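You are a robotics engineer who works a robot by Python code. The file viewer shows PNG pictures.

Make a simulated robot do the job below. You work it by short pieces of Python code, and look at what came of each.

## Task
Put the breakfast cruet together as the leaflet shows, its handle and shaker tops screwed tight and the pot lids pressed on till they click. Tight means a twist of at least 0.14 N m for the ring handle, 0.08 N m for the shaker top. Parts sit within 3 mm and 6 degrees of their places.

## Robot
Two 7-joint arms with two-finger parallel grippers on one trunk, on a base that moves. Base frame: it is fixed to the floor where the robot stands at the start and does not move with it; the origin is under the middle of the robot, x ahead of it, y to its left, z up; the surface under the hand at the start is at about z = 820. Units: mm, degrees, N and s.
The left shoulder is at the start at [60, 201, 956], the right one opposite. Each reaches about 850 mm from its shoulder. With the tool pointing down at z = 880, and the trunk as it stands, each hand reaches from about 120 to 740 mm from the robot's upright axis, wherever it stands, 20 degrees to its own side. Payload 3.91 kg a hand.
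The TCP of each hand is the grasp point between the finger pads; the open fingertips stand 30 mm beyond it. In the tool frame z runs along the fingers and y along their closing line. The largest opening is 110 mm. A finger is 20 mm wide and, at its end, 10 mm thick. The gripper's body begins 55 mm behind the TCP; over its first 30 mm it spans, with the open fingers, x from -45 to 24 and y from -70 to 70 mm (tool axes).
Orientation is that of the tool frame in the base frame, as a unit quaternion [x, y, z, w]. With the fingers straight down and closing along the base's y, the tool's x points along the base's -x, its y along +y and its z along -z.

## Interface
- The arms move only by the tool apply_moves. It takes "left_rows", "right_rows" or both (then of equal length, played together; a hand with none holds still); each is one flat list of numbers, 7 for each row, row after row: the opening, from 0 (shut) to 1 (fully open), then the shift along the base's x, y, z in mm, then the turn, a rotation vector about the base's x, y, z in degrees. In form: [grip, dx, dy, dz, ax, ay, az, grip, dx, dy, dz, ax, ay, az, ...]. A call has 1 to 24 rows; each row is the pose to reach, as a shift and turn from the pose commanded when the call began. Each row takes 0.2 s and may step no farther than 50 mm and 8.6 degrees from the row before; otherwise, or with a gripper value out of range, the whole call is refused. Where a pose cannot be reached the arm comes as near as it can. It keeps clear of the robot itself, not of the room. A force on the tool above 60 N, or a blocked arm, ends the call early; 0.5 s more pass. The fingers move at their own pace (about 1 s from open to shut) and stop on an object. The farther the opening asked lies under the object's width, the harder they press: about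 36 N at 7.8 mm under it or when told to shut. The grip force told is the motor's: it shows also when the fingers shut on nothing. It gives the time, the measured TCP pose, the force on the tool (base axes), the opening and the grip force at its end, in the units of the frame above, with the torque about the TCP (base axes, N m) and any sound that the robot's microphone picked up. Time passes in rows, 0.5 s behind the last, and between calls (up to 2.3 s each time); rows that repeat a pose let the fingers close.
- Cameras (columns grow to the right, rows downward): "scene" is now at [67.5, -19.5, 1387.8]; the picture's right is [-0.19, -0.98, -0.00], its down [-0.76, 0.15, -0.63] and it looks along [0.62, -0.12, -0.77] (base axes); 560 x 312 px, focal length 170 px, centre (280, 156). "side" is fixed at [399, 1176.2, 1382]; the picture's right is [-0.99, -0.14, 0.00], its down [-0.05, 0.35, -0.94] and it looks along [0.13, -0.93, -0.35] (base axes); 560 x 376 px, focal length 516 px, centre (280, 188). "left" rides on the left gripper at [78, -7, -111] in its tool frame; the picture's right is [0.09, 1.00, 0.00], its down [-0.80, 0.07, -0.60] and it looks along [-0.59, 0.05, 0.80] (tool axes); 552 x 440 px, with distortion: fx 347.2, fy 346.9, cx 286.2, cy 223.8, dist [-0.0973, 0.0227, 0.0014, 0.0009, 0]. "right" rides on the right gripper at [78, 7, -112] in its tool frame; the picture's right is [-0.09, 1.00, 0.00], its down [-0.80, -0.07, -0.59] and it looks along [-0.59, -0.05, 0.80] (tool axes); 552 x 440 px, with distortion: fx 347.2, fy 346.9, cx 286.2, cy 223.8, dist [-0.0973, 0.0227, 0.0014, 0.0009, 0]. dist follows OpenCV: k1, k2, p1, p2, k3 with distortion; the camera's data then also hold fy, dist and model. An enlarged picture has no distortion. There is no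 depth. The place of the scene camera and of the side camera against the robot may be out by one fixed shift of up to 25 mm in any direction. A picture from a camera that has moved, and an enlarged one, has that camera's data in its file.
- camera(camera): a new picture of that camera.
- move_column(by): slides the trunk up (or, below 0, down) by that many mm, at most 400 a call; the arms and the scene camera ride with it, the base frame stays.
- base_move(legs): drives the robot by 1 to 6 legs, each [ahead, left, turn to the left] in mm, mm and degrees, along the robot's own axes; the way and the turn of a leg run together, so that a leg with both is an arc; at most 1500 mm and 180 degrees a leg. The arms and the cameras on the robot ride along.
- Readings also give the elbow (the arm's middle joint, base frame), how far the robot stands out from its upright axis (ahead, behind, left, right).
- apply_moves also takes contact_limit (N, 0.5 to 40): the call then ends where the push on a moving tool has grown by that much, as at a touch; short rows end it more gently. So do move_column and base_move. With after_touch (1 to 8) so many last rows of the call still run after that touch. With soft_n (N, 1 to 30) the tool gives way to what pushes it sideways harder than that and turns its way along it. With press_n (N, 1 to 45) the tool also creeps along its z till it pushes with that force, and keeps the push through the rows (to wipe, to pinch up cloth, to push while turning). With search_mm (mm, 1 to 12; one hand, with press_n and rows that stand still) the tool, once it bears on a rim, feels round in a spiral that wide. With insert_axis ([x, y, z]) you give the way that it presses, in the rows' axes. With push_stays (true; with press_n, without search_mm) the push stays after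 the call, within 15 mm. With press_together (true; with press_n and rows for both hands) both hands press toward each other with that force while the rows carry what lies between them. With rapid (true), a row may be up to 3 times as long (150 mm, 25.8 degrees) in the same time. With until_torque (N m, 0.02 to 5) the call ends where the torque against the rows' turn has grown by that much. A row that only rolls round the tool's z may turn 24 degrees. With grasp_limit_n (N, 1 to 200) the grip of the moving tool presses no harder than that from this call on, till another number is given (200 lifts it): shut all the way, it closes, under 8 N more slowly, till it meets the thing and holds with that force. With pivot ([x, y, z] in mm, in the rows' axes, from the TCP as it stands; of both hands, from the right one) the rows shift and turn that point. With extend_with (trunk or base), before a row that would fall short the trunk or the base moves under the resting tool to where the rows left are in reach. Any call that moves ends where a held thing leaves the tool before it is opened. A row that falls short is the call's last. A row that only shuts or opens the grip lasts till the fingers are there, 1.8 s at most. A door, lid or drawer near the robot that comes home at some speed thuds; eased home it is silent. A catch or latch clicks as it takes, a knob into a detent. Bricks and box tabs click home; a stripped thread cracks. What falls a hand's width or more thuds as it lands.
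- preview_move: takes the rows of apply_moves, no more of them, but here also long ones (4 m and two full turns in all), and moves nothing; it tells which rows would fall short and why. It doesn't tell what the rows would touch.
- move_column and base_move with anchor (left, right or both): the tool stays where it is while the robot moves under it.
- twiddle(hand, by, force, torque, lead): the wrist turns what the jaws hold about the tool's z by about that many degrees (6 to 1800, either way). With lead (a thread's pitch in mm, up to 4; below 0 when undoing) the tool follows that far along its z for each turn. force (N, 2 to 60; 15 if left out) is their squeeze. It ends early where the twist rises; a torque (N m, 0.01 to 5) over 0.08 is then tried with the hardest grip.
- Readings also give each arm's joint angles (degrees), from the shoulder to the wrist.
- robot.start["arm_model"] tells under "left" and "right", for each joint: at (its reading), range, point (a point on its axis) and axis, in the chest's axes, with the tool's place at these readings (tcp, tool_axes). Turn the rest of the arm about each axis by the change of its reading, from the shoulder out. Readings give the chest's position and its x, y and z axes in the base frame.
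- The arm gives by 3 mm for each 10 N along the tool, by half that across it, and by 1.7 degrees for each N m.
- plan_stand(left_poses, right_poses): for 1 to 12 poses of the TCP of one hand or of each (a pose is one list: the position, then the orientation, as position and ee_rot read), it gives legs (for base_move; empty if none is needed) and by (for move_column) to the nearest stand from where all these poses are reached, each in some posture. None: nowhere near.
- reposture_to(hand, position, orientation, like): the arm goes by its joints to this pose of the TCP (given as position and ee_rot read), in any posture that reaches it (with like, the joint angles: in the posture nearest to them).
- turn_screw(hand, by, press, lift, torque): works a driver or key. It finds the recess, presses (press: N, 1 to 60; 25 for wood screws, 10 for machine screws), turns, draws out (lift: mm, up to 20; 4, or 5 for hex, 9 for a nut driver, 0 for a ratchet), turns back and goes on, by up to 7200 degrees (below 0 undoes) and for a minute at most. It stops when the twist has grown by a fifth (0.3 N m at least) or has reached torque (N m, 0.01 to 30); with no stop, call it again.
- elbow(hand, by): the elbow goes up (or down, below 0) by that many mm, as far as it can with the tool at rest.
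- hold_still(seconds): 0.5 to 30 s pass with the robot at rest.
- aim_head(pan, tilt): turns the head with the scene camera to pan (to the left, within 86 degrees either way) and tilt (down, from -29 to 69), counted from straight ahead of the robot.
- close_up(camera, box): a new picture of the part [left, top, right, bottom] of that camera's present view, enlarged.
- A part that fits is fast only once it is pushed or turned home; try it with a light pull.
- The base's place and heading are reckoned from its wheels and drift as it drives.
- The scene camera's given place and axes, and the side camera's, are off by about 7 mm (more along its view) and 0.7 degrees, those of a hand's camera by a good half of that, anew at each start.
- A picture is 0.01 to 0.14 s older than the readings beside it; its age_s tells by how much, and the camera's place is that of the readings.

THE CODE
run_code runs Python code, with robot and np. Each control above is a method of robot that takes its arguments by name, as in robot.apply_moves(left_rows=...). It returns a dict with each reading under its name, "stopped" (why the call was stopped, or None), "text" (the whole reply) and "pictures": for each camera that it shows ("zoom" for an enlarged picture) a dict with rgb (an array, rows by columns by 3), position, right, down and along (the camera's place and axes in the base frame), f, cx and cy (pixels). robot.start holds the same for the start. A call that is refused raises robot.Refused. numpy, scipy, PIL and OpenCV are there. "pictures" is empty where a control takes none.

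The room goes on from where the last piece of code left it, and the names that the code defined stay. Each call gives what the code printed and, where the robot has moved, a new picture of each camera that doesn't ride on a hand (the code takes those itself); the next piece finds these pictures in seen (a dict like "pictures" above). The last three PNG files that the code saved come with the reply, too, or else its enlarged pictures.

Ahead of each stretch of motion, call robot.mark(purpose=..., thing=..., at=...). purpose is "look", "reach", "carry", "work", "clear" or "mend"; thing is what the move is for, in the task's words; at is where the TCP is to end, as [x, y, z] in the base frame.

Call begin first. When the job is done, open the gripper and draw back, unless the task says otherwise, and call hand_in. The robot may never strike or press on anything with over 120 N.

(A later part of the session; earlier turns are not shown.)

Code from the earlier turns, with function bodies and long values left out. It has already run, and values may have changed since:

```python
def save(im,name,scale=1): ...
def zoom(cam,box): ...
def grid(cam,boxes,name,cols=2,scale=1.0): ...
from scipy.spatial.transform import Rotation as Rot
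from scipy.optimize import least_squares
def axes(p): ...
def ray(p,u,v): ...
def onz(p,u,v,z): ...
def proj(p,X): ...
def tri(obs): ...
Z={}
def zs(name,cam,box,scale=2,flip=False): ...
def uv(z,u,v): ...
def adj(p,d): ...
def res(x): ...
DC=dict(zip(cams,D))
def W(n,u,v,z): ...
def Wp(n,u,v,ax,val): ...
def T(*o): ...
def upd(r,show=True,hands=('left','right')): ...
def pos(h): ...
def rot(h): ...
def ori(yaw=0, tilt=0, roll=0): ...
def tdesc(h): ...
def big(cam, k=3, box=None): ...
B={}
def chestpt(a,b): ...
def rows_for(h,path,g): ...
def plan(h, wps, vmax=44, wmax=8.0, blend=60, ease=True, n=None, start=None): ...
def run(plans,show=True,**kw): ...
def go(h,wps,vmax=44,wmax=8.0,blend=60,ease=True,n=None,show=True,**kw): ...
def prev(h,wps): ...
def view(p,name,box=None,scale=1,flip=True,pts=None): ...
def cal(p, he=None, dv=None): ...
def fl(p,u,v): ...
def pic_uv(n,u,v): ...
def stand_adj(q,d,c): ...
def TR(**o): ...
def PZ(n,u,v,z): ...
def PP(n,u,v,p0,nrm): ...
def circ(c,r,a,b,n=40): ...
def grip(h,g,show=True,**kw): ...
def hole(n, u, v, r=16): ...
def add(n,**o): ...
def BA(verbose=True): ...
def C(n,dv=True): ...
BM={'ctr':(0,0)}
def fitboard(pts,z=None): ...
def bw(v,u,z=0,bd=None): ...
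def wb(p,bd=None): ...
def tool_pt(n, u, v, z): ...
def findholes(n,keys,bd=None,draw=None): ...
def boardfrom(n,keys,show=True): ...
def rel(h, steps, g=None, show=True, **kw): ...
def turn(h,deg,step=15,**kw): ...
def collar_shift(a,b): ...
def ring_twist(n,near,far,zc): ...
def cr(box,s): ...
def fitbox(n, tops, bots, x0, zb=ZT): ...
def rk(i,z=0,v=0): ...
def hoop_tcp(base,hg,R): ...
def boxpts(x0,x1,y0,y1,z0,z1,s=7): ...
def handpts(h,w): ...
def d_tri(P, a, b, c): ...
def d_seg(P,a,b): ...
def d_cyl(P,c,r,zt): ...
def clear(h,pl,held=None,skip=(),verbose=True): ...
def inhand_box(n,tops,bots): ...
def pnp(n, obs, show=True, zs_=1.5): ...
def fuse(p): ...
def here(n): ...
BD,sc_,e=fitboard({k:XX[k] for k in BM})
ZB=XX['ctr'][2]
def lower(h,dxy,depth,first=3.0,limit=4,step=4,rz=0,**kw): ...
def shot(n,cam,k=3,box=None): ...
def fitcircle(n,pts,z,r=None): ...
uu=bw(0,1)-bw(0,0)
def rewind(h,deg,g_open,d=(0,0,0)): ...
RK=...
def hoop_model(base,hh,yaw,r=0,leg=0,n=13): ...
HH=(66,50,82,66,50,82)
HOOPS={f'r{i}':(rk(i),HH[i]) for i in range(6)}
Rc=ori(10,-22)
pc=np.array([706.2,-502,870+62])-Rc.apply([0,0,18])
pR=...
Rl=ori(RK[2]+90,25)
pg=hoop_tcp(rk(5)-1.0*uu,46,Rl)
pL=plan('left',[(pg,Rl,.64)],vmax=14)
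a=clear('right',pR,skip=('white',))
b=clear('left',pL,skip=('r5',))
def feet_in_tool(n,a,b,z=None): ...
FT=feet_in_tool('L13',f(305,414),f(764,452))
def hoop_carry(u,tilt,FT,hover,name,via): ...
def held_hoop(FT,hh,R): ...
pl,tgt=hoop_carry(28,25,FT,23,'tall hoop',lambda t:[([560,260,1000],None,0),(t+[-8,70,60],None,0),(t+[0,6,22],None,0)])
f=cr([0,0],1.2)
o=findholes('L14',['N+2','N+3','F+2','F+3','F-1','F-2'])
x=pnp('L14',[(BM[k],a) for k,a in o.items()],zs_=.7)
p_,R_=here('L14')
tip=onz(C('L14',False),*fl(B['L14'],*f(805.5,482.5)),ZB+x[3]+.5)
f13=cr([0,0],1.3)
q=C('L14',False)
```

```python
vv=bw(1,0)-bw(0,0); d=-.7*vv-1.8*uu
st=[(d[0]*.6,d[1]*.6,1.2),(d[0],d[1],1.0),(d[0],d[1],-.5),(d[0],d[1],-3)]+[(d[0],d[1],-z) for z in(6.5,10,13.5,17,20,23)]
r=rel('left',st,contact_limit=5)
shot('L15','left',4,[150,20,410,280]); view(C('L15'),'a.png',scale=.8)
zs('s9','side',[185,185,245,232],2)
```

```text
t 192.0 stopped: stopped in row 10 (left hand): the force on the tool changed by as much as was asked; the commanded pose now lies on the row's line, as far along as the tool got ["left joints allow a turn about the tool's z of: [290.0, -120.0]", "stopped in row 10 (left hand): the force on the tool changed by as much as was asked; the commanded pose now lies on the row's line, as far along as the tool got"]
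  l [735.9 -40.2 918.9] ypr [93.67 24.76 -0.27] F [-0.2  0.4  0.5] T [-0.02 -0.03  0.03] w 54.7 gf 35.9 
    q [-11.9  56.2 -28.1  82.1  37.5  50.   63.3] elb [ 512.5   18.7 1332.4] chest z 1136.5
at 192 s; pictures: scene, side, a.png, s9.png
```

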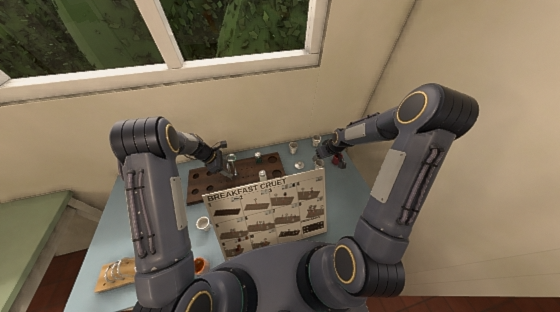

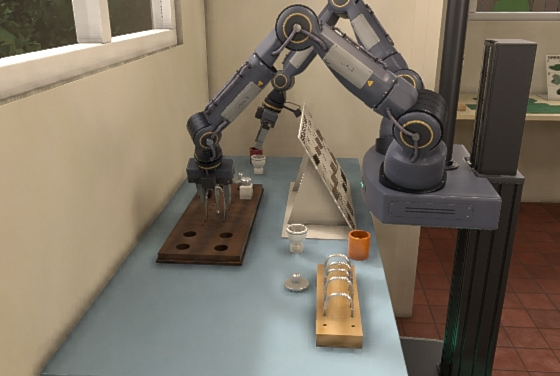

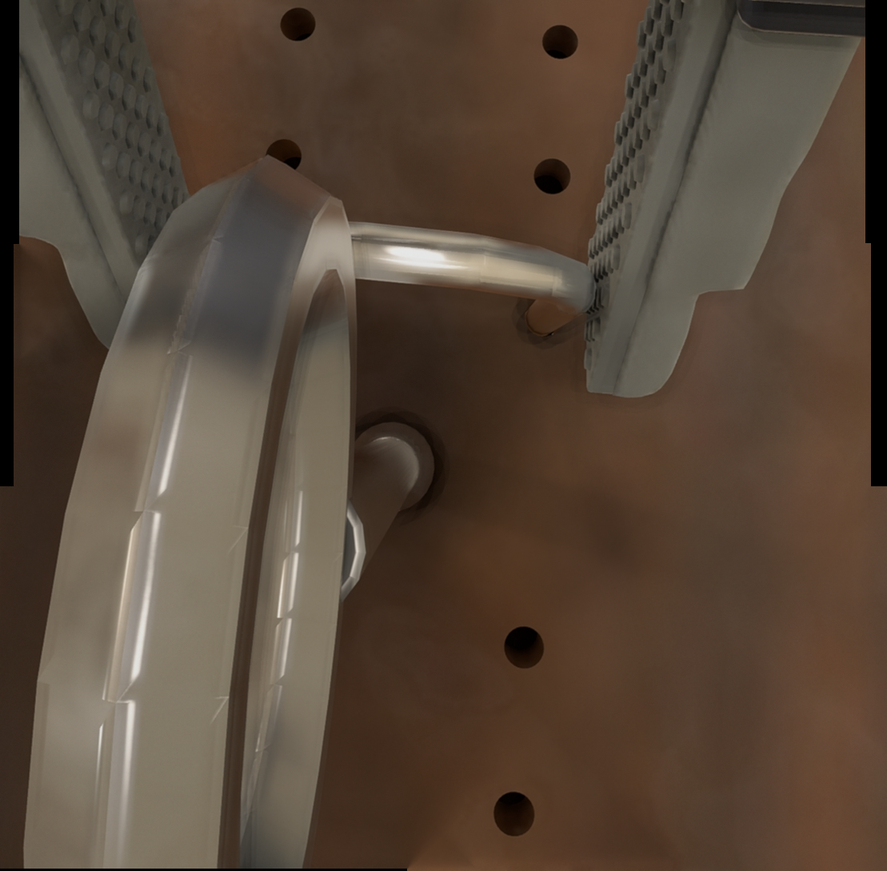

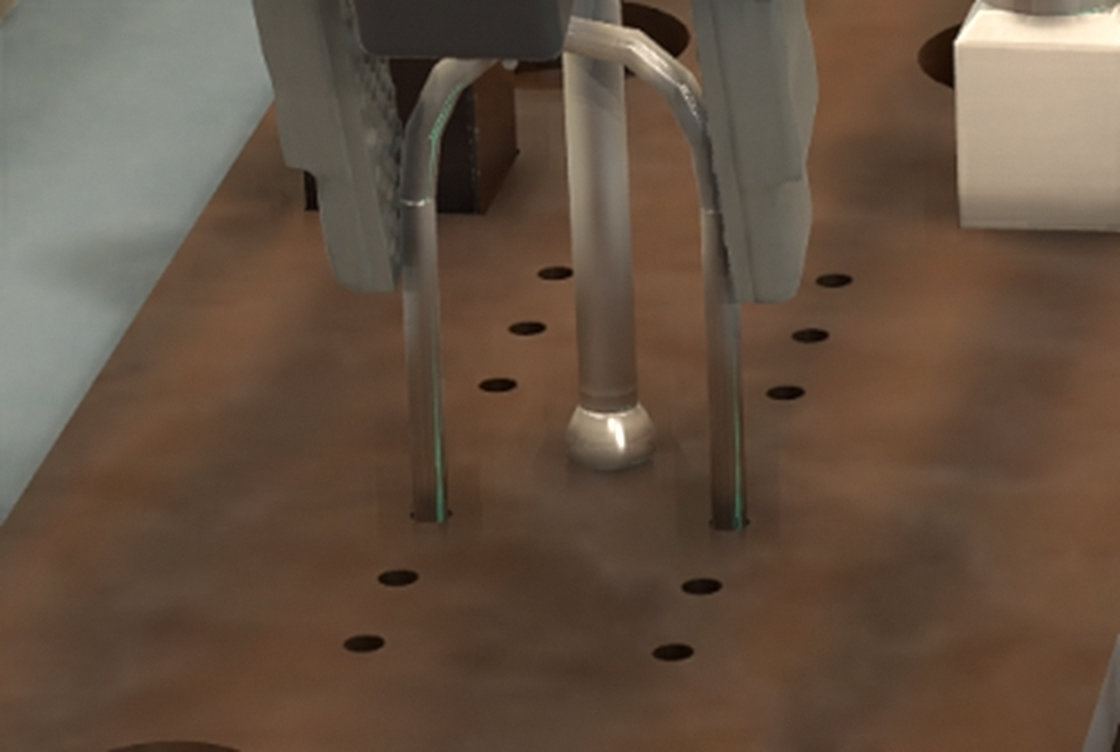

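```python
robot.mark(purpose='work',thing='tall hoop',at=[736,-40,918])
r=rel('left',[(0,0,0)]*4,press_n=15,insert_axis=[0,0,-1])
zs('s9','side',[185,185,245,232],2)
q=C('L14',False); x=pnp('L14',[(BM[k],a) for k,a in o.items()],zs_=.7)
view(q,'a.png',[320,30,440,270],4,pts=np.vstack([circ(bw(-25,u_,-14,x[:3]),3.4,[1,0,0],[0,1,0],10) for u_ in(80,)]+[circ(bw(-25,54,-20,x[:3]),3.4,[1,0,0],[0,1,0],10)]))
```

```text
t 193.0 stopped: None ["left joints allow a turn about the tool's z of: [290.0, -120.0]"]
  l [736.  -40.7 918.5] ypr [93.74 24.86 -0.34] F [-1.4  0.5 14.8] T [-0.01  0.07 -0.04] w 54.7 gf 36.0 
    q [-11.6  56.4 -27.9  81.8  37.7  50.   63.1] elb [ 515.4   18.8 1331.8] chest z 1135.6
L14 board [738.5  -74.89   3.9    0.06] max res 0.2
at 193 s; pictures: scene, side, s9.png, a.png
```

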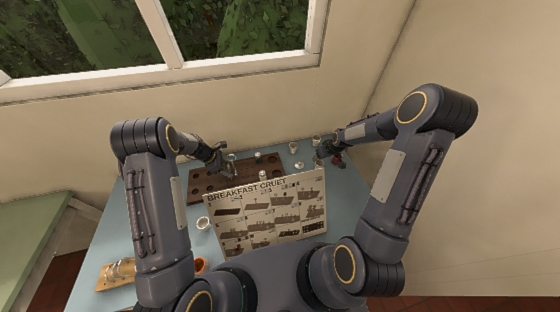

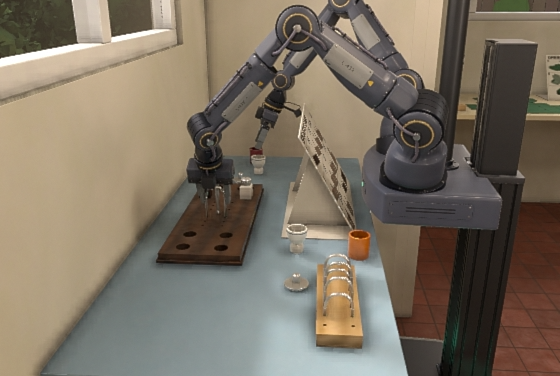

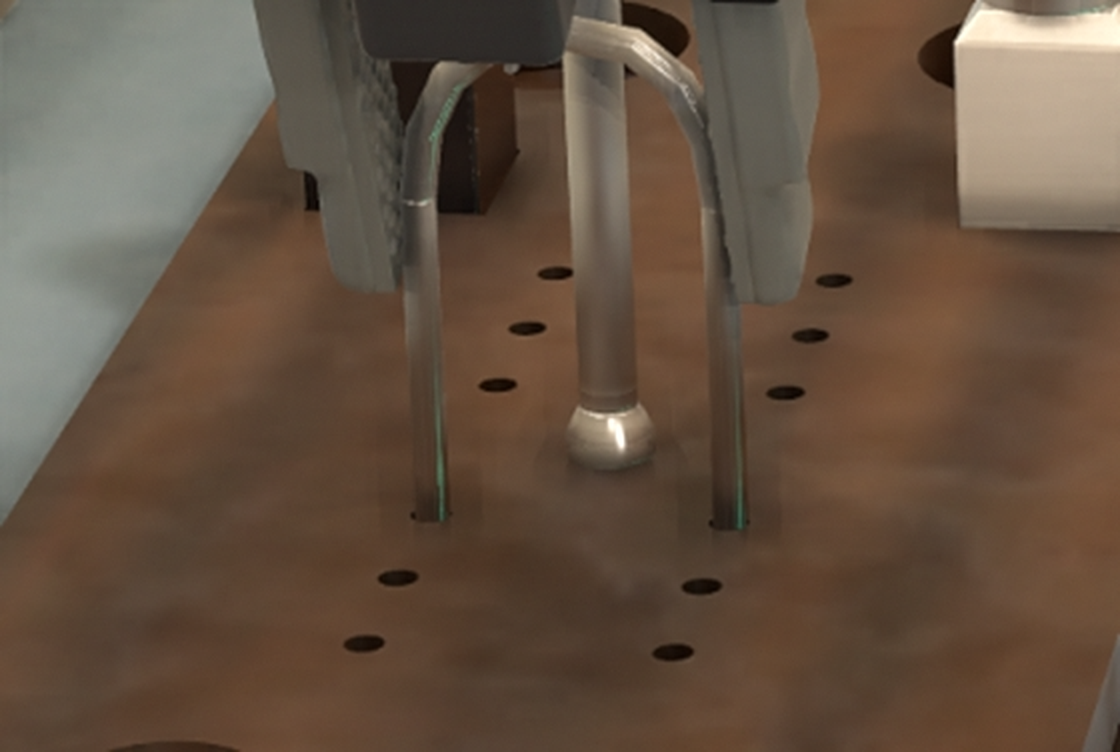

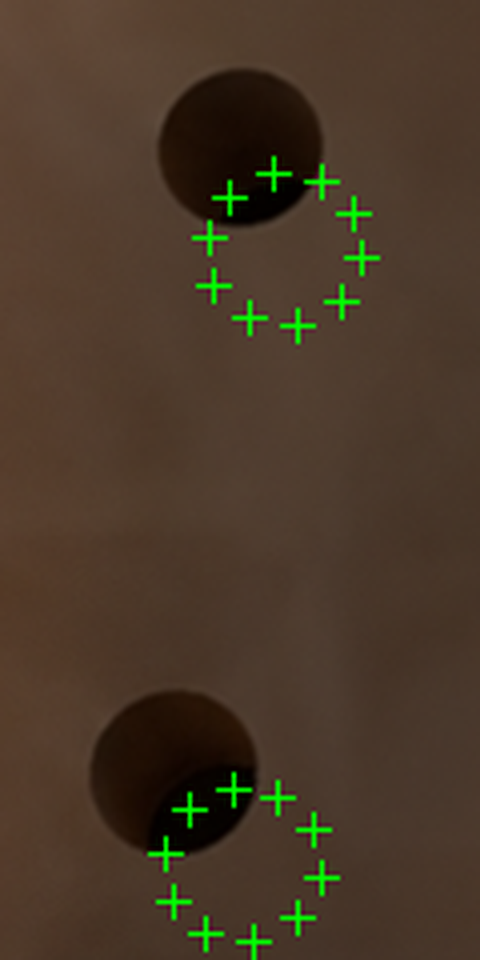

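```python
HOOPS['b+1']=(bw(0,28),88)
RK=np.array([411.3,193.3,3.8]); HOOPS.update({f'r{i}':(rk(i),HH[i]) for i in range(5)})
robot.mark(purpose='clear',thing='tall hoop',at=[733,5,990])
grip('left',.65,show=False)
p=pos('left'); Rl=ori(RK[2]+90,-35); ph=hoop_tcp(rk(2),46+42,Rl)
pl=plan('left',[(p+[-2,25,58],None,.65),([600,200,1020],ori(94,-2),.66),(ph+[15,-5,45],ori(94,-30),.66),(ph,Rl,.66)],blend=28)
if clear('left',pl)>5:
    robot.mark(purpose='reach',thing='tall hoop',at=list(ph))
    run({'left':pl})
    shot('L16','left',3,[150,20,400,300])
    view(C('L16'),'a.png',scale=1.4,pts=np.vstack([hoop_model(rk(i),HH[i],RK[2]) for i in(1,2,3)]))
    zs('s9','side',[185,175,245,232],1.5)
```

```text
left 14 rows; near: {'stem': (35.3, 0), 'ring': (17.6, 0), 'b+1': (7.7, 0), 'r1': (44.4, 13), 'r2': (13.7, 13), 'r3': (35.7, 13)}
t 198.3 stopped: None ["left joints allow a turn about the tool's z of: [330.0, -190.0]"]
  l [403.8 289.3 945.6] ypr [ 93.76 -34.84  -0.08] F [ 0.1 -0.4  0. ] T [ 0.02 -0.01  0.03] w 71.5 gf 0.2 
    q [-17.2  46.5 -75.4 137.3  -7.9 -10.9  66.6] elb [ 473.6   21.4 1376. ] chest z 1136.5
at 198 s; pictures: scene, side, a.png, s9.png
```

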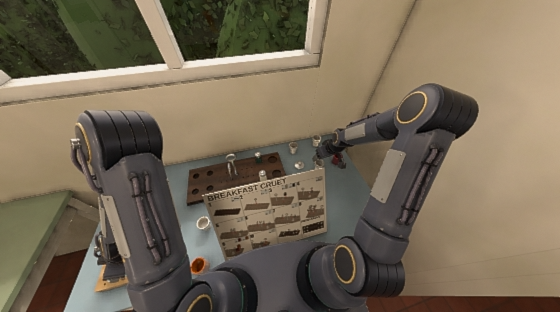

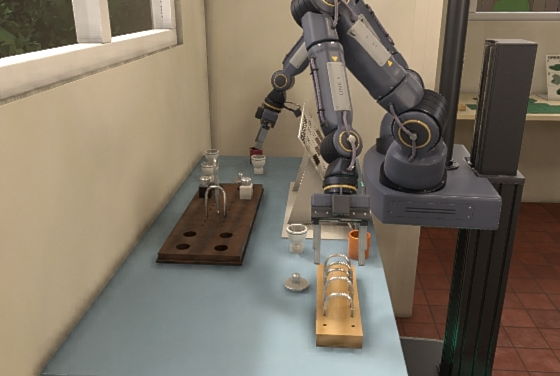

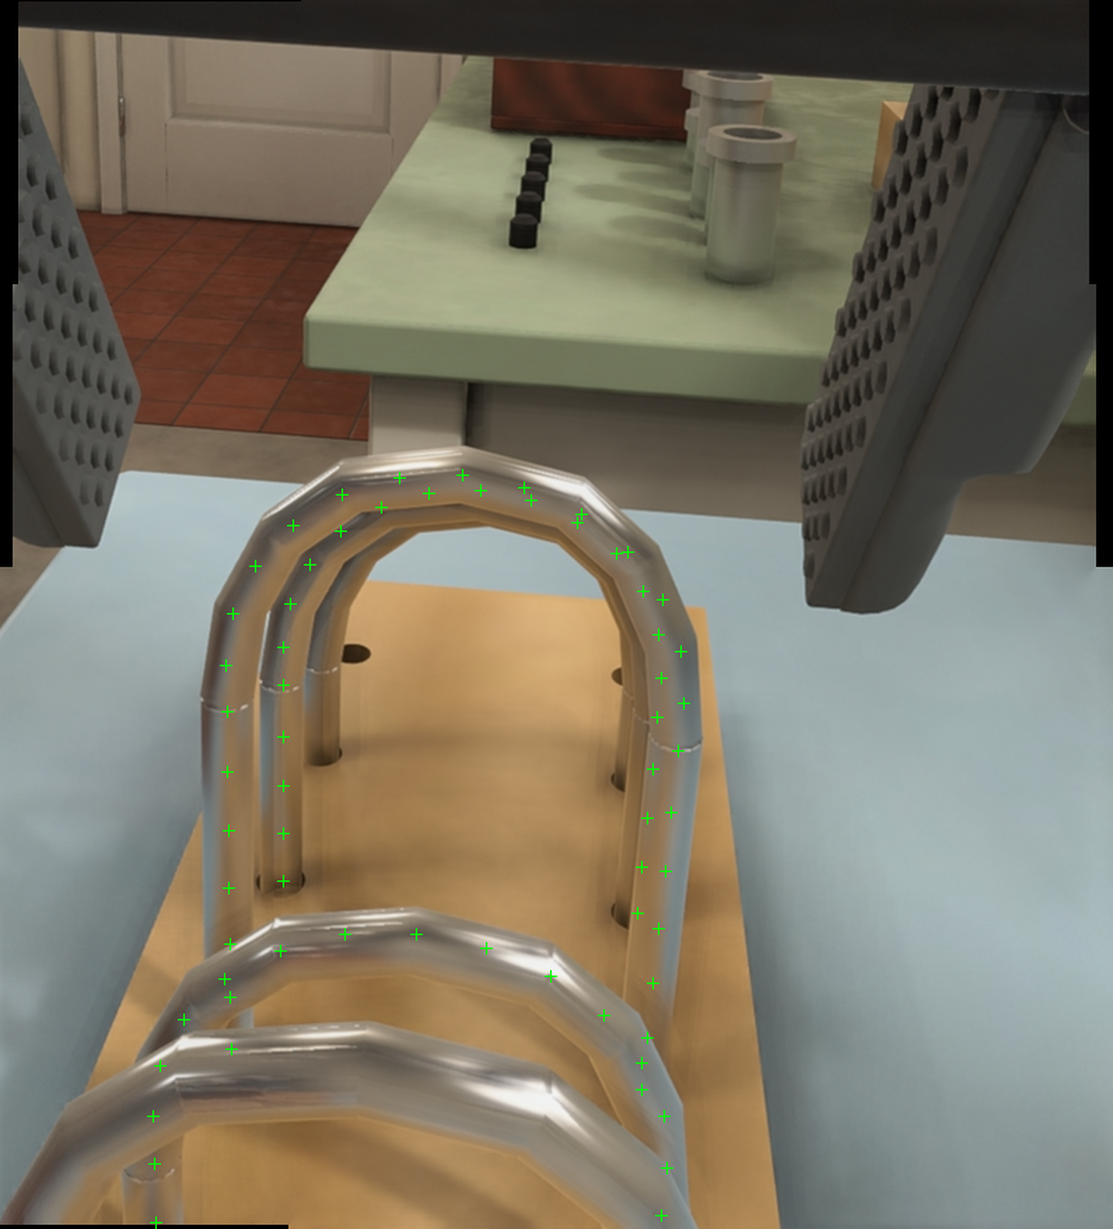

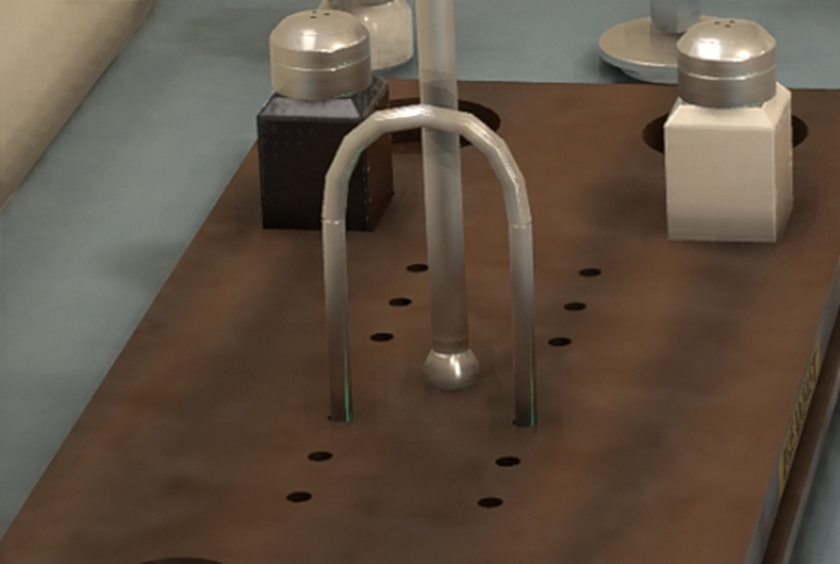

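```python
pg=hoop_tcp(rk(2),46,Rl)
pL=plan('left',[(pg,Rl,.64)],vmax=14)
if clear('left',pL,skip=('r2',))>5:
    robot.mark(purpose='reach',thing='tall hoop',at=list(pg))
    run({'left':pL})
    grip('left',0)
    shot('L17','left',3,[150,20,400,300])
    view(C('L17'),'a.png',scale=1.4,pts=np.vstack([hoop_model(rk(i),HH[i],RK[2]) for i in(2,)]+[rk(i,0,v) for i in(3,4,5) for v in(-25,25)]))
```

```text
left 4 rows; near: {'r0': (27.2, 3), 'r1': (21.6, 3), 'r3': (16.6, 3)}
t 199.7 stopped: None ["left joints allow a turn about the tool's z of: [330.0, -180.0]"]
  l [404.7 291.2 908. ] ypr [ 93.69 -35.44   0.18] F [-1.1 -0.3  0.3] T [-0.02 -0.04 -0.01] w 70.9 gf 0.0 
    q [ -9.3  54.1 -67.5 135.9  -4.4 -17.8  68.9] elb [ 510.7   34.  1340.4] chest z 1136.5
t 200.8 stopped: None ["left joints allow a turn about the tool's z of: [330.0, -180.0]"]
  l [404.9 291.1 908.1] ypr [ 93.75 -35.49   0.25] F [0.3 0.  2.2] T [ 0.01 -0.03 -0.01] w 54.8 gf 35.8 
    q [ -9.4  54.1 -67.6 135.8  -4.3 -17.7  68.9] elb [ 508.2   34.3 1334.9] chest z 1136.5
at 201 s; pictures: scene, side, a.png
```

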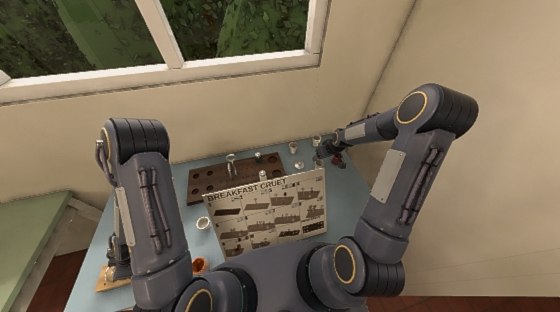

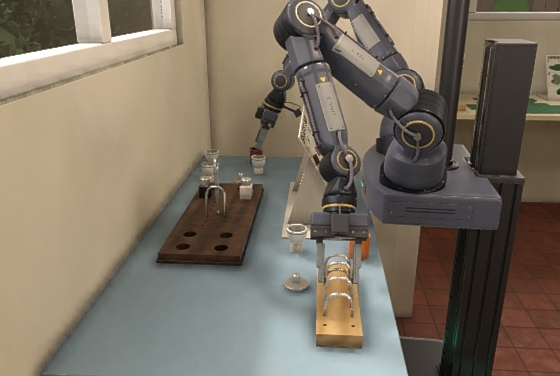

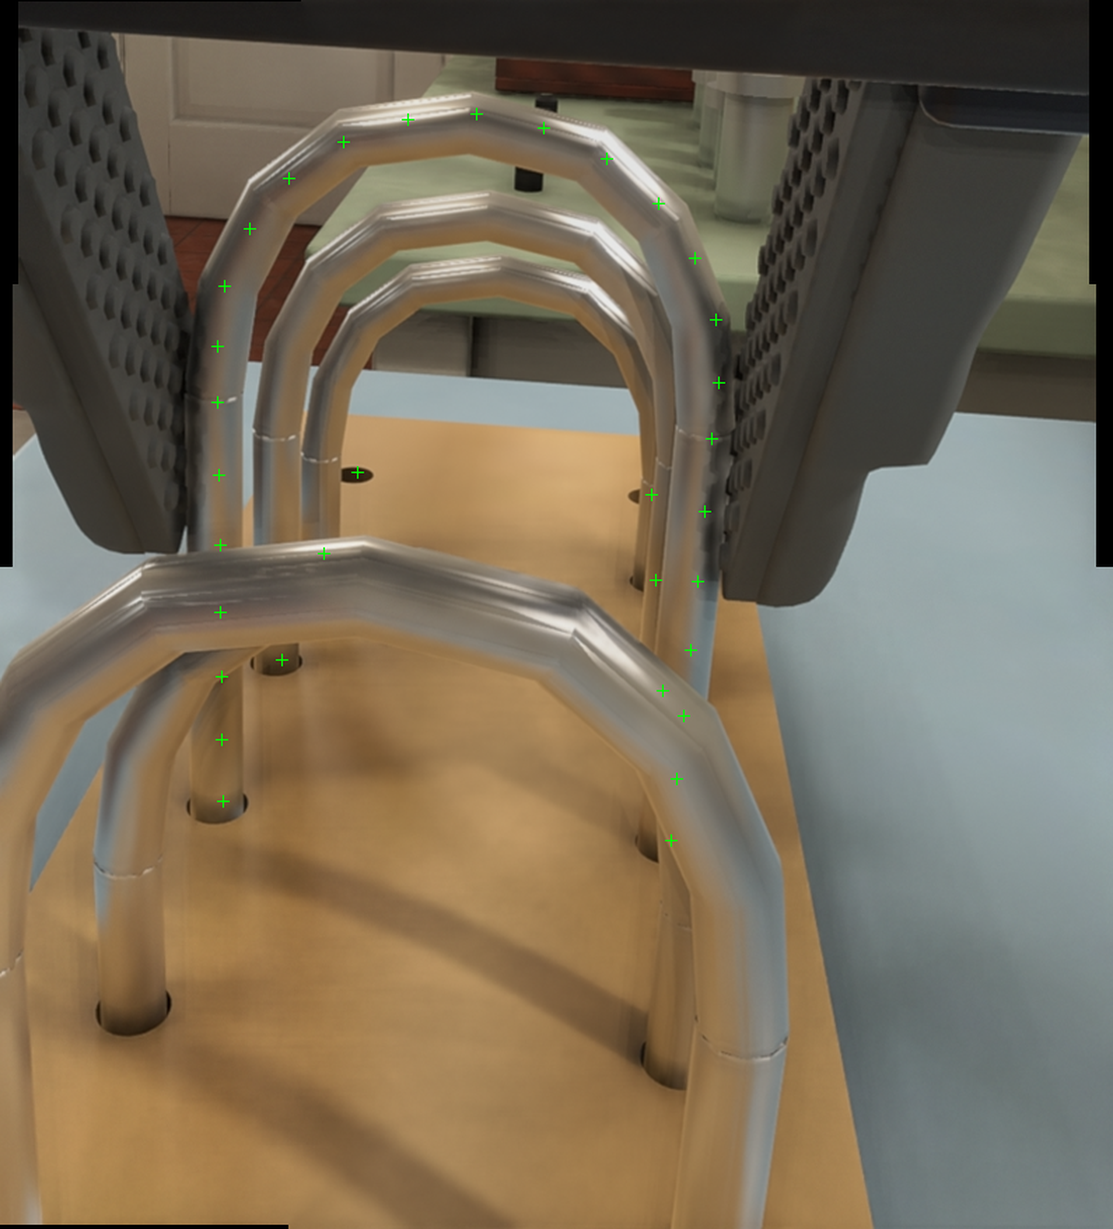

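```python
def rackpnp(n,obs):
    q=C(n,False); p=B[n]
    def res(x): return np.r_[np.concatenate([proj(q,bw(v,49+30*i,x[3],x[:3]))[0]-fl(p,*b) for (i,v),b in obs]),x[3]/.7,(x[2]-RK[2])/.2]
    s=least_squares(res,np.r_[RK,0]); print(n,'rack',s.x,'res %.1f'%np.abs(s.fun).max()); return s.x
def feet_from(n,x,i):
    p_,R_=here(n); return tuple(R_.inv().apply(bw(v,49+30*i,x[3],x[:3])-p_) for v in(-25,25))
f=cr([0,0],1.4)
x=rackpnp('L17',[((5,-25),f(355,474.5)),((3,-25),f(276,661)),((2,-25),f(217,804)),((1,-25),f(133.5,1008)),((1,25),f(679,1058)),((2,25),f(666,843))])
FT=feet_from('L17',x,2); print(FT)
def hoop_carry(u,FT,hover,via):
    R=Rot.from_euler('z',BD[2]-RK[2],degrees=True)*rot('left'); tgt=bw(0,u,hover)-R.apply((FT[0]+FT[1])/2); p=pos('left')
    lift=[(p+[0,0,z],rot('left')) for z in(3,9,17,27)]
    pl=plan('left',via(p,tgt)+[(tgt,R,0)],blend=25,start=lift[-1])
    return (lift+pl[0],[0]*(len(lift)+len(pl[0]))),tgt
def held_hoop(FT,hh,R): return (FT[0]+FT[1])/2+R.inv().apply(hoop_model(np.zeros(3),hh,BD[2],0,20))
del HOOPS['r2']
pl,tgt=hoop_carry(-28,FT,27,lambda p,t:[(p+[0,0,60],None,0),(p+[110,0,105],None,0),(bw(-85,190,170),None,0),(bw(-75,-70,180),None,0),(t+[2,-20,55],None,0),(t+[0,-3,18],None,0)])
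clear('left',pl,held_hoop(FT,82,rot('left')))
print(robot.preview_move(left_rows=rows_for('left',pl[0][:24],pl[1][:24]))['text'])
```

```text
L17 rack [410.94 192.76   3.83  -0.01] res 1.0
(array([26.66, 24.83, 56.06]), array([ 26.57, -25.17,  55.97]))
left 23 rows; near: {'stem': (23.0, 22), 'ring': (13.8, 21), 'r0': (26.9, 0), 'r1': (17.3, 0), 'r3': (13.2, 0), 'r4': (43.9, 0), 'b+1': (37.1, 17)}
every row is in reach
at 201 s; pictures: scene, side
```

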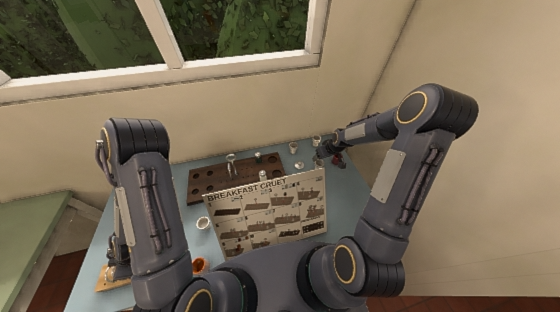

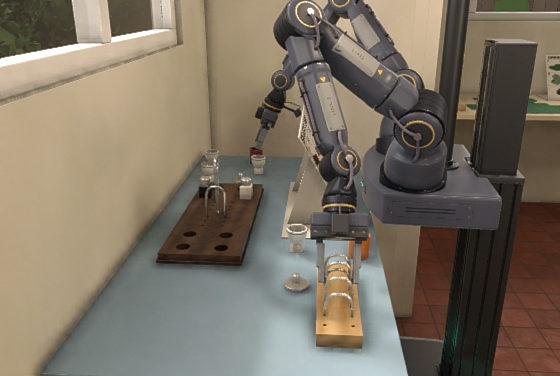

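```python
robot.mark(purpose='carry',thing='tall hoop',at=list(tgt))
run({'left':pl})
shot('L18','left',3,[150,0,400,280]); view(C('L18'),'a.png',scale=1.4)
zs('s9','side',[190,178,250,225],2)
```

```text
t 206.5 stopped: None ["left joints allow a turn about the tool's z of: [310.0, -80.0]"]
  l [ 740.3 -114.7  935.4] ypr [ 93.94 -35.59  -0.07] F [ 1.  -0.3 -1. ] T [0.01 0.01 0.02] w 54.8 gf 36.0 
    q [-48.4  87.7 -60.9  60.6  13.4  72.6 109.2] elb [ 464.  -223.6 1235.2] chest z 1136.9
at 206 s; pictures: scene, side, a.png, s9.png
```

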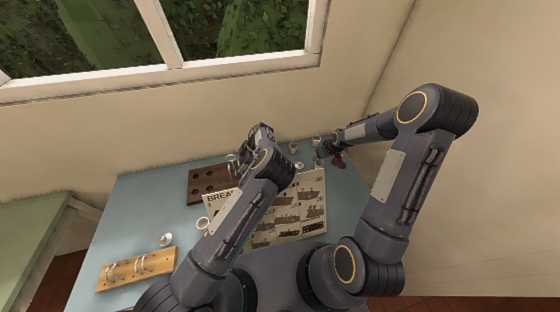

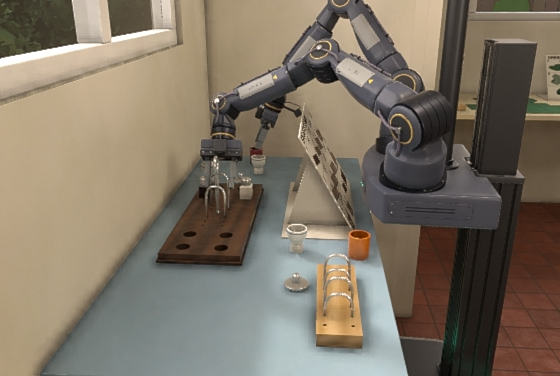

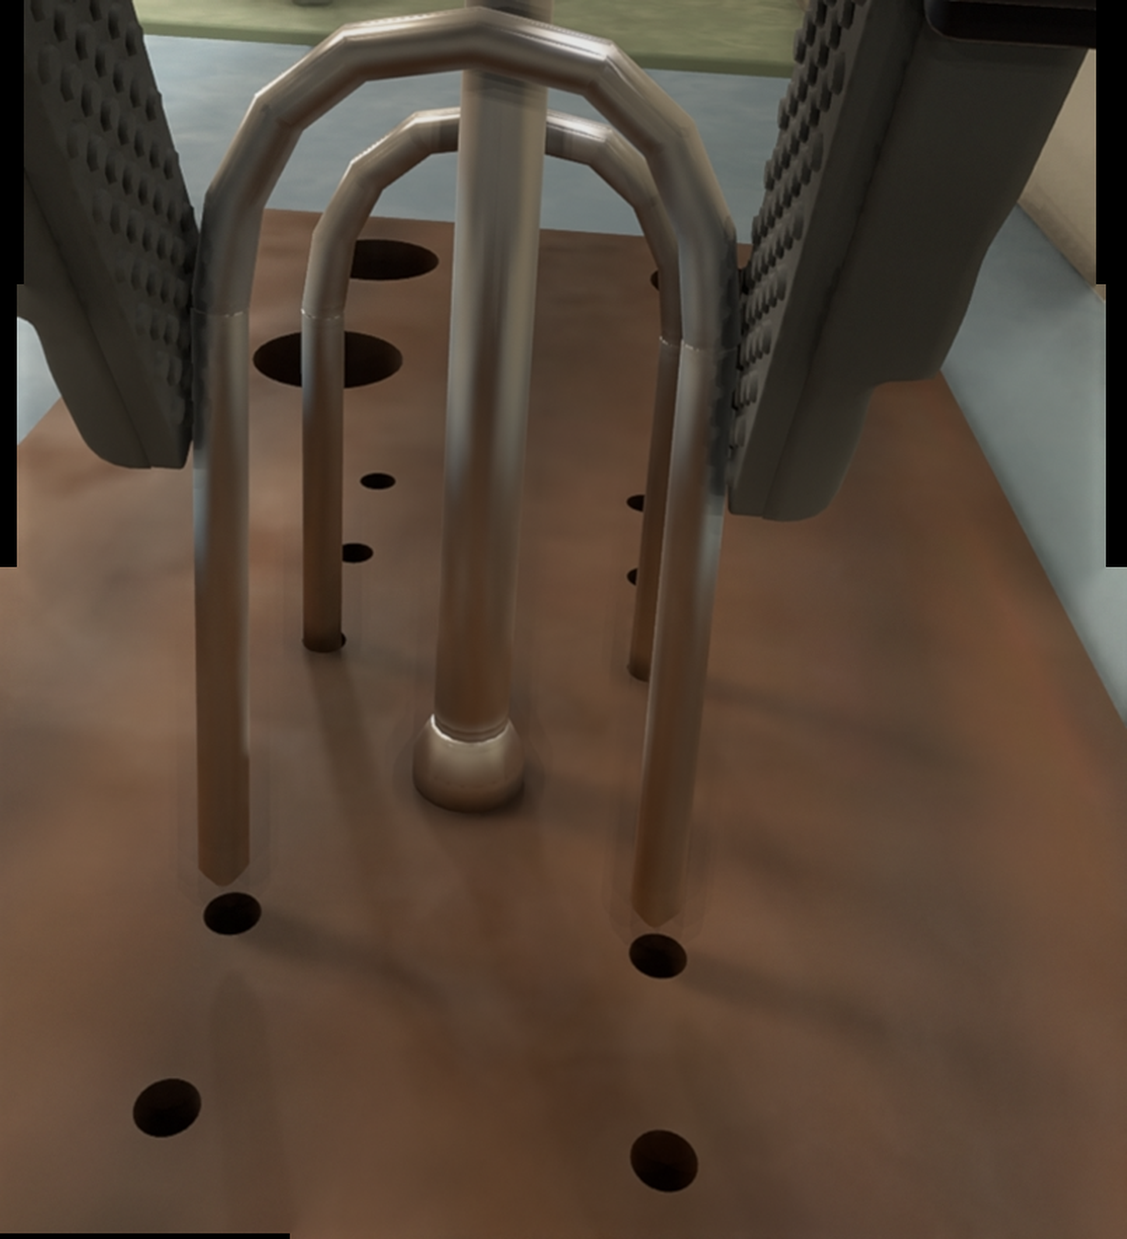

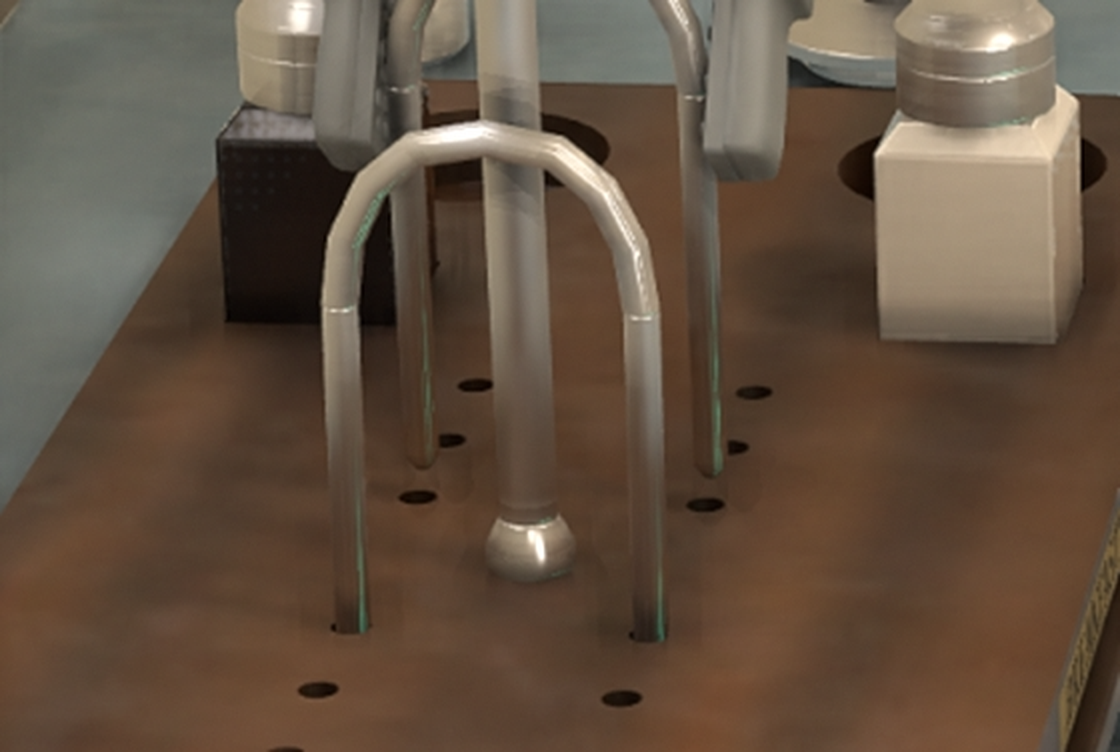

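```python
f=cr([0,0],1.4)
def tri2(n,a,zn,b):
    z,u,v=uv(Z[zn],*b); return tri([(C(n,False),)+fl(B[n],*a),(adj(z,DC['side']),u,v)])
obsb=[(BM['N-1'],f(232.5,913)),(BM['F-1'],f(658,956)),(BM['N-2'],f(167,1108)),(BM['F-2'],f(664,1161)),(BM['N+3'],f(377.5,481))]
x=pnp('L18',obsb,zs_=.7); p_,R_=here('L18')
print('feet(model)',[np.r_[wb(p_+R_.apply(a),x[:3]),(p_+R_.apply(a))[2]-ZB-x[3]] for a in FT])
for tip,hl in((((223,886),(709,477)),((232.5,913),(705,505))),(((655,927),(424,468)),((658,956),(418,497)))):
    a,e1=tri2('L18',f(*tip[0]),'s9',tip[1]); b,e2=tri2('L18',f(*hl[0]),'s9',hl[1]); d=a-b; print(d@vv,d@uu,d[2],e1,e2)
```

```text
L18 board [738.33 -75.19   3.89   0.37] max res 0.5
feet(model) [array([-25.74, -28.08,  27.27]), array([ 24.26, -28.01,  27.46])]
-0.7632366848409947 -1.024602522163007 4.7995537316380705 [0.14 0.14] [0.08 0.08]
-0.9450240656665344 -1.0020432705642934 5.035057077337001 [0.24 0.24] [0.09 0.09]
at 206 s; pictures: none, as the robot has not moved
```

```python
d=.8*vv+.7*uu
r=lower('left',d[:2],25,first=3,step=3.5,limit=6)
shot('L19','left',3,[150,0,400,280]); x=pnp('L19',[(BM[k],a) for k,a in findholes('L19',['N-2','F-2','N+3']).items()],zs_=.7); p_,R_=here('L19')
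print('feet level',[(p_+R_.apply(a))[2]-ZB-x[3] for a in FT])
zs('s9','side',[190,178,250,225],1.5)
```

```text
t 209.0 stopped: stopped in row 9 (left hand): the force on the tool changed by as much as was asked; the commanded pose now lies on the row's line, as far along as the tool got ["left joints allow a turn about the tool's z of: [310.0, -70.0]", "stopped in row 9 (left hand): the force on the tool changed by as much as was asked; the commanded pose now lies on the row's line, as far along as the tool got"]
  l [ 742.  -113.4  915.2] ypr [ 93.9  -35.36   0.03] F [-1.1 -0.1  0.1] T [-0.03  0.04 -0.02] w 54.8 gf 35.9 
    q [-47.1  89.6 -60.1  59.5  13.8  71.5 110.1] elb [ 467.6 -223.1 1222.7] chest z 1136.8
L19 board [739.6  -75.3    3.92  -0.08] max res 0.2
feet level [np.float64(7.193573857270984), np.float64(7.318403155205736)]
at 209 s; pictures: scene, side, s9.png
```

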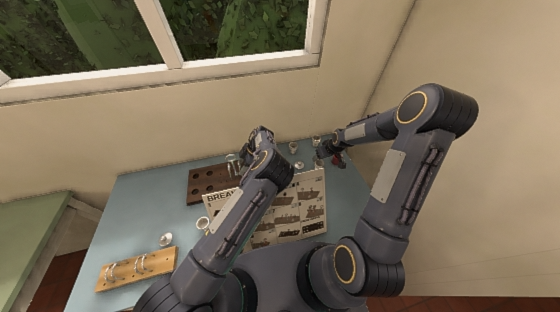

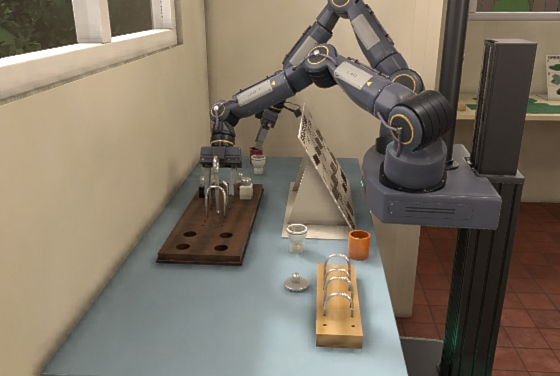

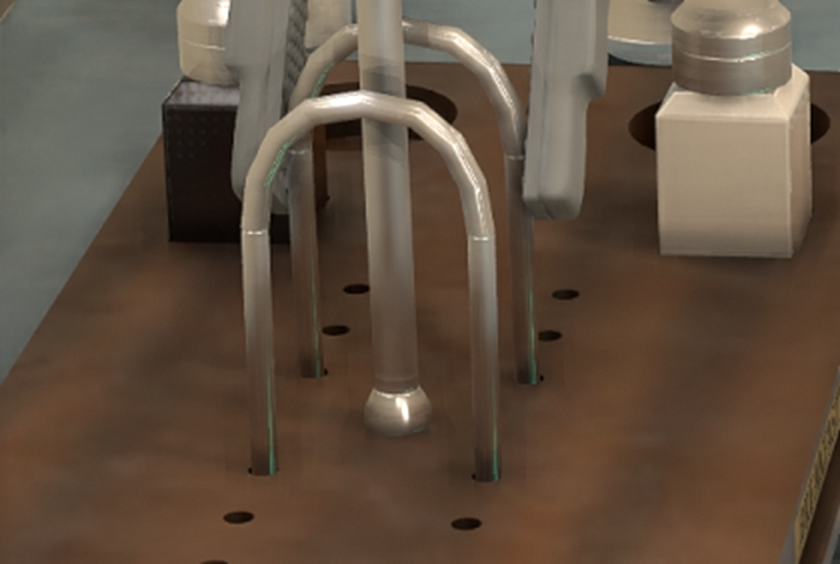

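```python
def side_z(zn,u,v,X):
    z,a,b=uv(Z[zn],u,v); o,d=ray(adj(z,DC['side']),a,b); t=np.dot(np.array(X[:2])-o[:2],d[:2])/np.dot(d[:2],d[:2]); return (o+d*t)[2]-ZB
for nm,(u,v),k in(('+1 F',(256,232),'F+1'),('+1 N',(482,238),'N+1'),('-1 F',(299,151),'F-1'),('-1 N',(517,157),'N-1'),('foot+',(263,470),'F+1'),('foot-',(314,372),'F-1')): print(nm,side_z('s9',u,v,bw(*BM[k])))
```

```text
+1 F 55.89232930475407
+1 N 55.77879101015867
-1 F 53.91506097704735
-1 N 53.667363679449295
foot+ -0.4613397845877216
foot- -0.2759199495657185
at 209 s; pictures: none, as the robot has not moved
```

```python
zs('s10','side',[185,185,245,232],2)
print('when pressed',side_z('s10',417,203,bw(*BM['F+1'])),side_z('s10',711,211,bw(*BM['N+1'])))
zs('s9','side',[198,180,240,222],2)
q=C('L19',False); x=pnp('L19',[(BM[k],a) for k,a in findholes('L19',['N-2','F-2','N+3']).items()],zs_=.7)
view(q,'a.png',scale=1.4,pts=[bw(v,u,z+x[3],x[:3]) for v in(-25,25) for u in(-28,28) for z in(0,55)]+[bw(0,u,85+x[3],x[:3]) for u in(-28,28)])
```

```text
when pressed 54.97593364349211 54.90982859840949
L19 board [739.6  -75.3    3.92  -0.08] max res 0.2
at 209 s; pictures: s10.png, s9.png, a.png
```

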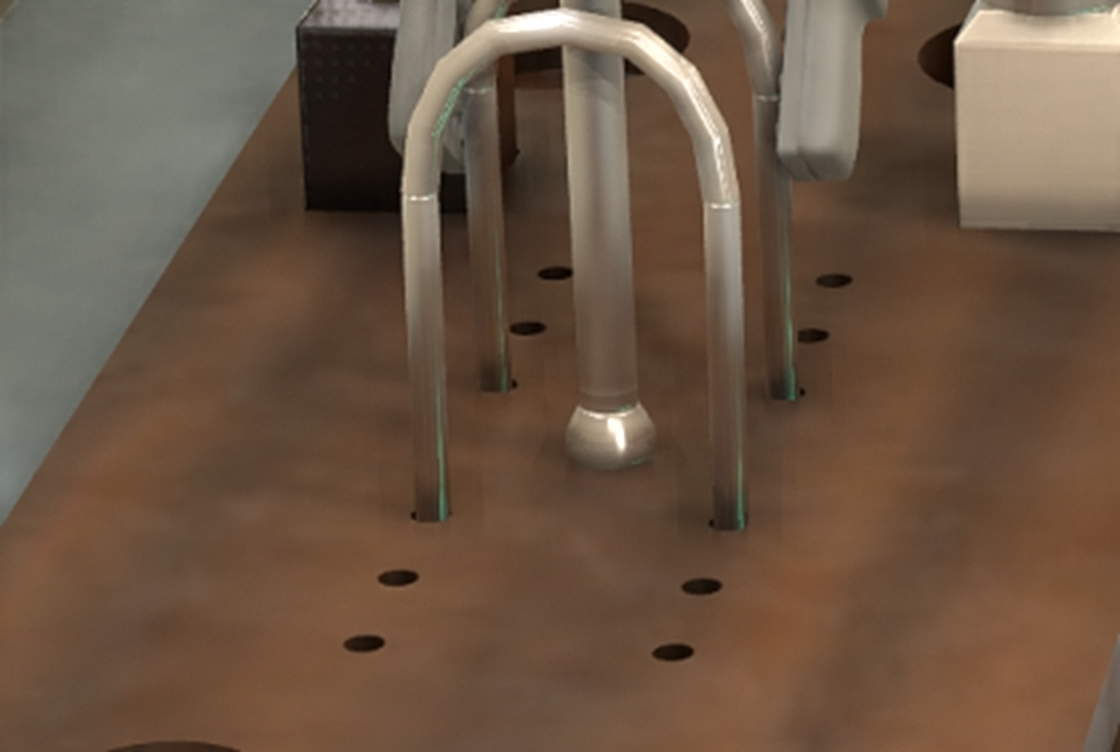

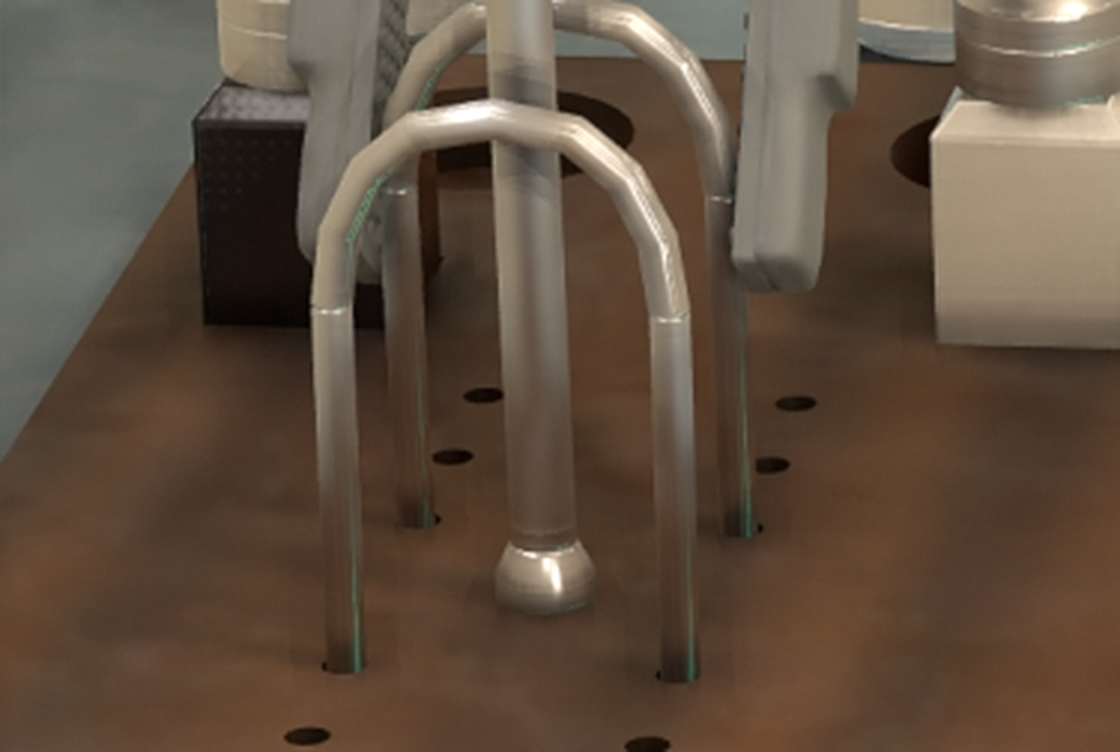

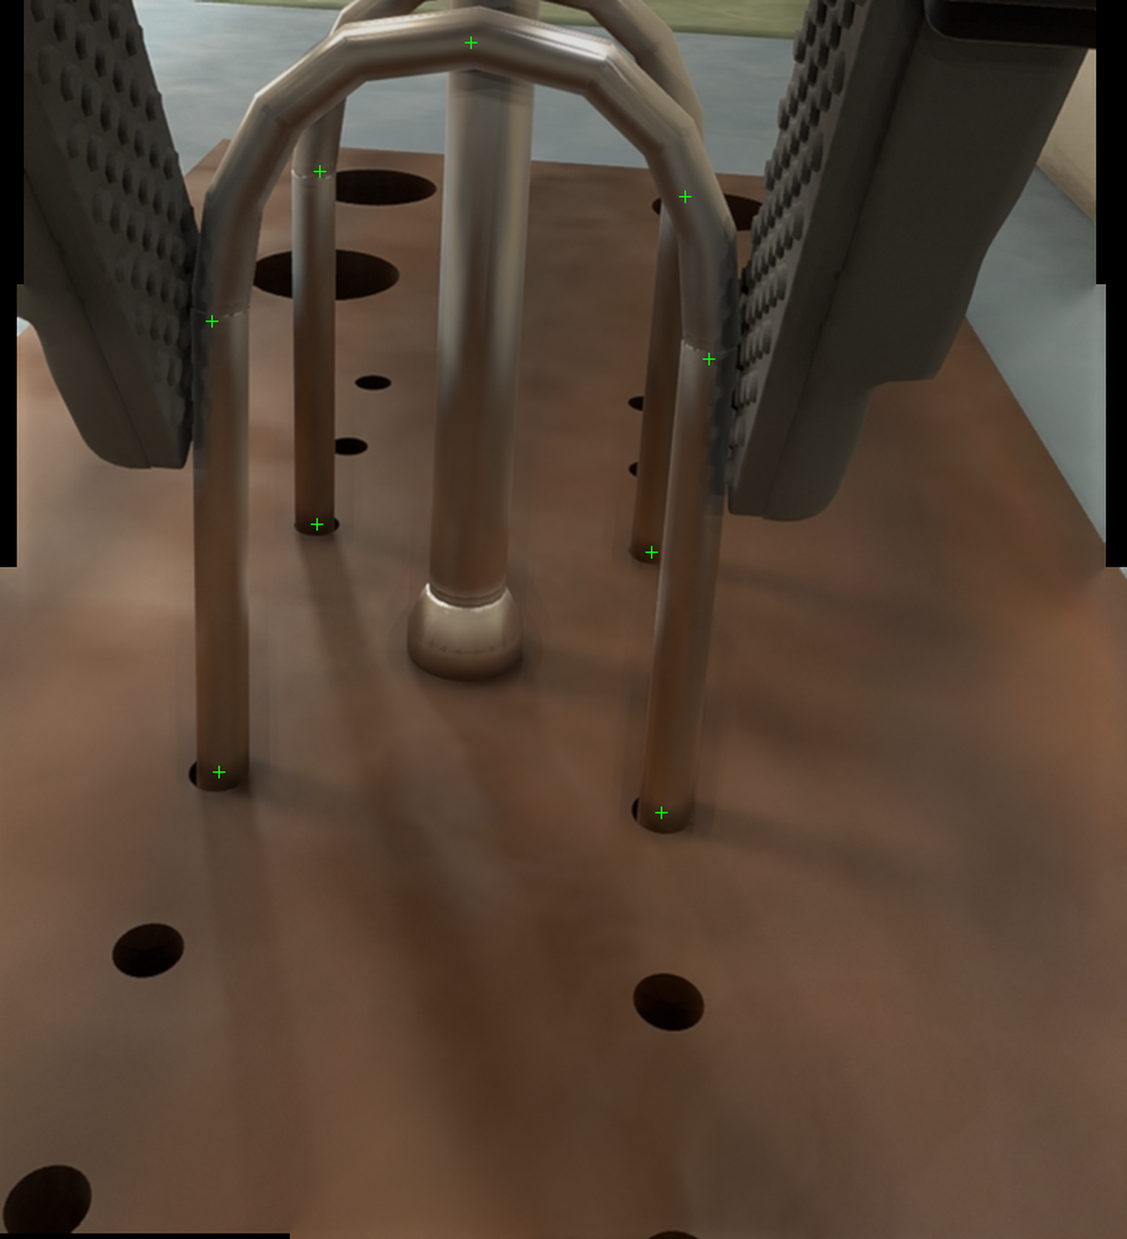

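```python
HOOPS['b-1']=(bw(0,-28),89)
RK=np.array([411.1,193.0,3.82]); HOOPS.update({f'r{i}':(rk(i),HH[i]) for i in(0,1,3,4)})
def fetch_hoop(i,tilt,hg,via,name,n):
    Rl=ori(RK[2]+90,tilt); ph=hoop_tcp(rk(i),hg+42,Rl); p=pos('left')
    pl=plan('left',via(p,ph)+[(ph+[10,0,40],Rl,.66),(ph,None,.66)],blend=28)
    if clear('left',pl)<5: raise SystemExit('too near')
    robot.mark(purpose='reach',thing=name,at=list(ph))
    r=run({'left':pl})
    shot(n,'left',3,[150,20,400,300])
    view(C(n),'a.png',scale=1.2,pts=np.vstack([hoop_model(rk(i),HH[i],RK[2])]))
    return Rl
robot.mark(purpose='clear',thing='tall hoop',at=[742,-140,975])
grip('left',.65,show=False)
Rl=fetch_hoop(0,-20,30,lambda p,t:[(p+[2,-28,55],None,.65),(bw(-80,-65,185),ori(94,-30),.65),(bw(-95,170,180),ori(94,-22),.66)],'middle hoop','L20')
```

```text
left 17 rows; near: {'leaflet': (20.4, 12), 'stem': (34.4, 0), 'ring': (17.1, 0), 'b+1': (43.9, 0), 'b-1': (7.2, 0), 'r0': (15.0, 16), 'r1': (33.9, 16)}
t 213.5 stopped: None ["left joints allow a turn about the tool's z of: [310.0, -280.0]"]
  l [407.2 236.7 936.5] ypr [ 93.94 -20.13   0.04] F [ 0.2  0.1 -0.8] T [ 0.02 -0.01 -0.03] w 71.9 gf 0.0 
    q [-16.5  32.6 -68.6 138.3  -5.2   0.7  58.5] elb [ 413.1   57.2 1424.3] chest z 1136.3
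at 213 s; pictures: scene, side, a.png
```

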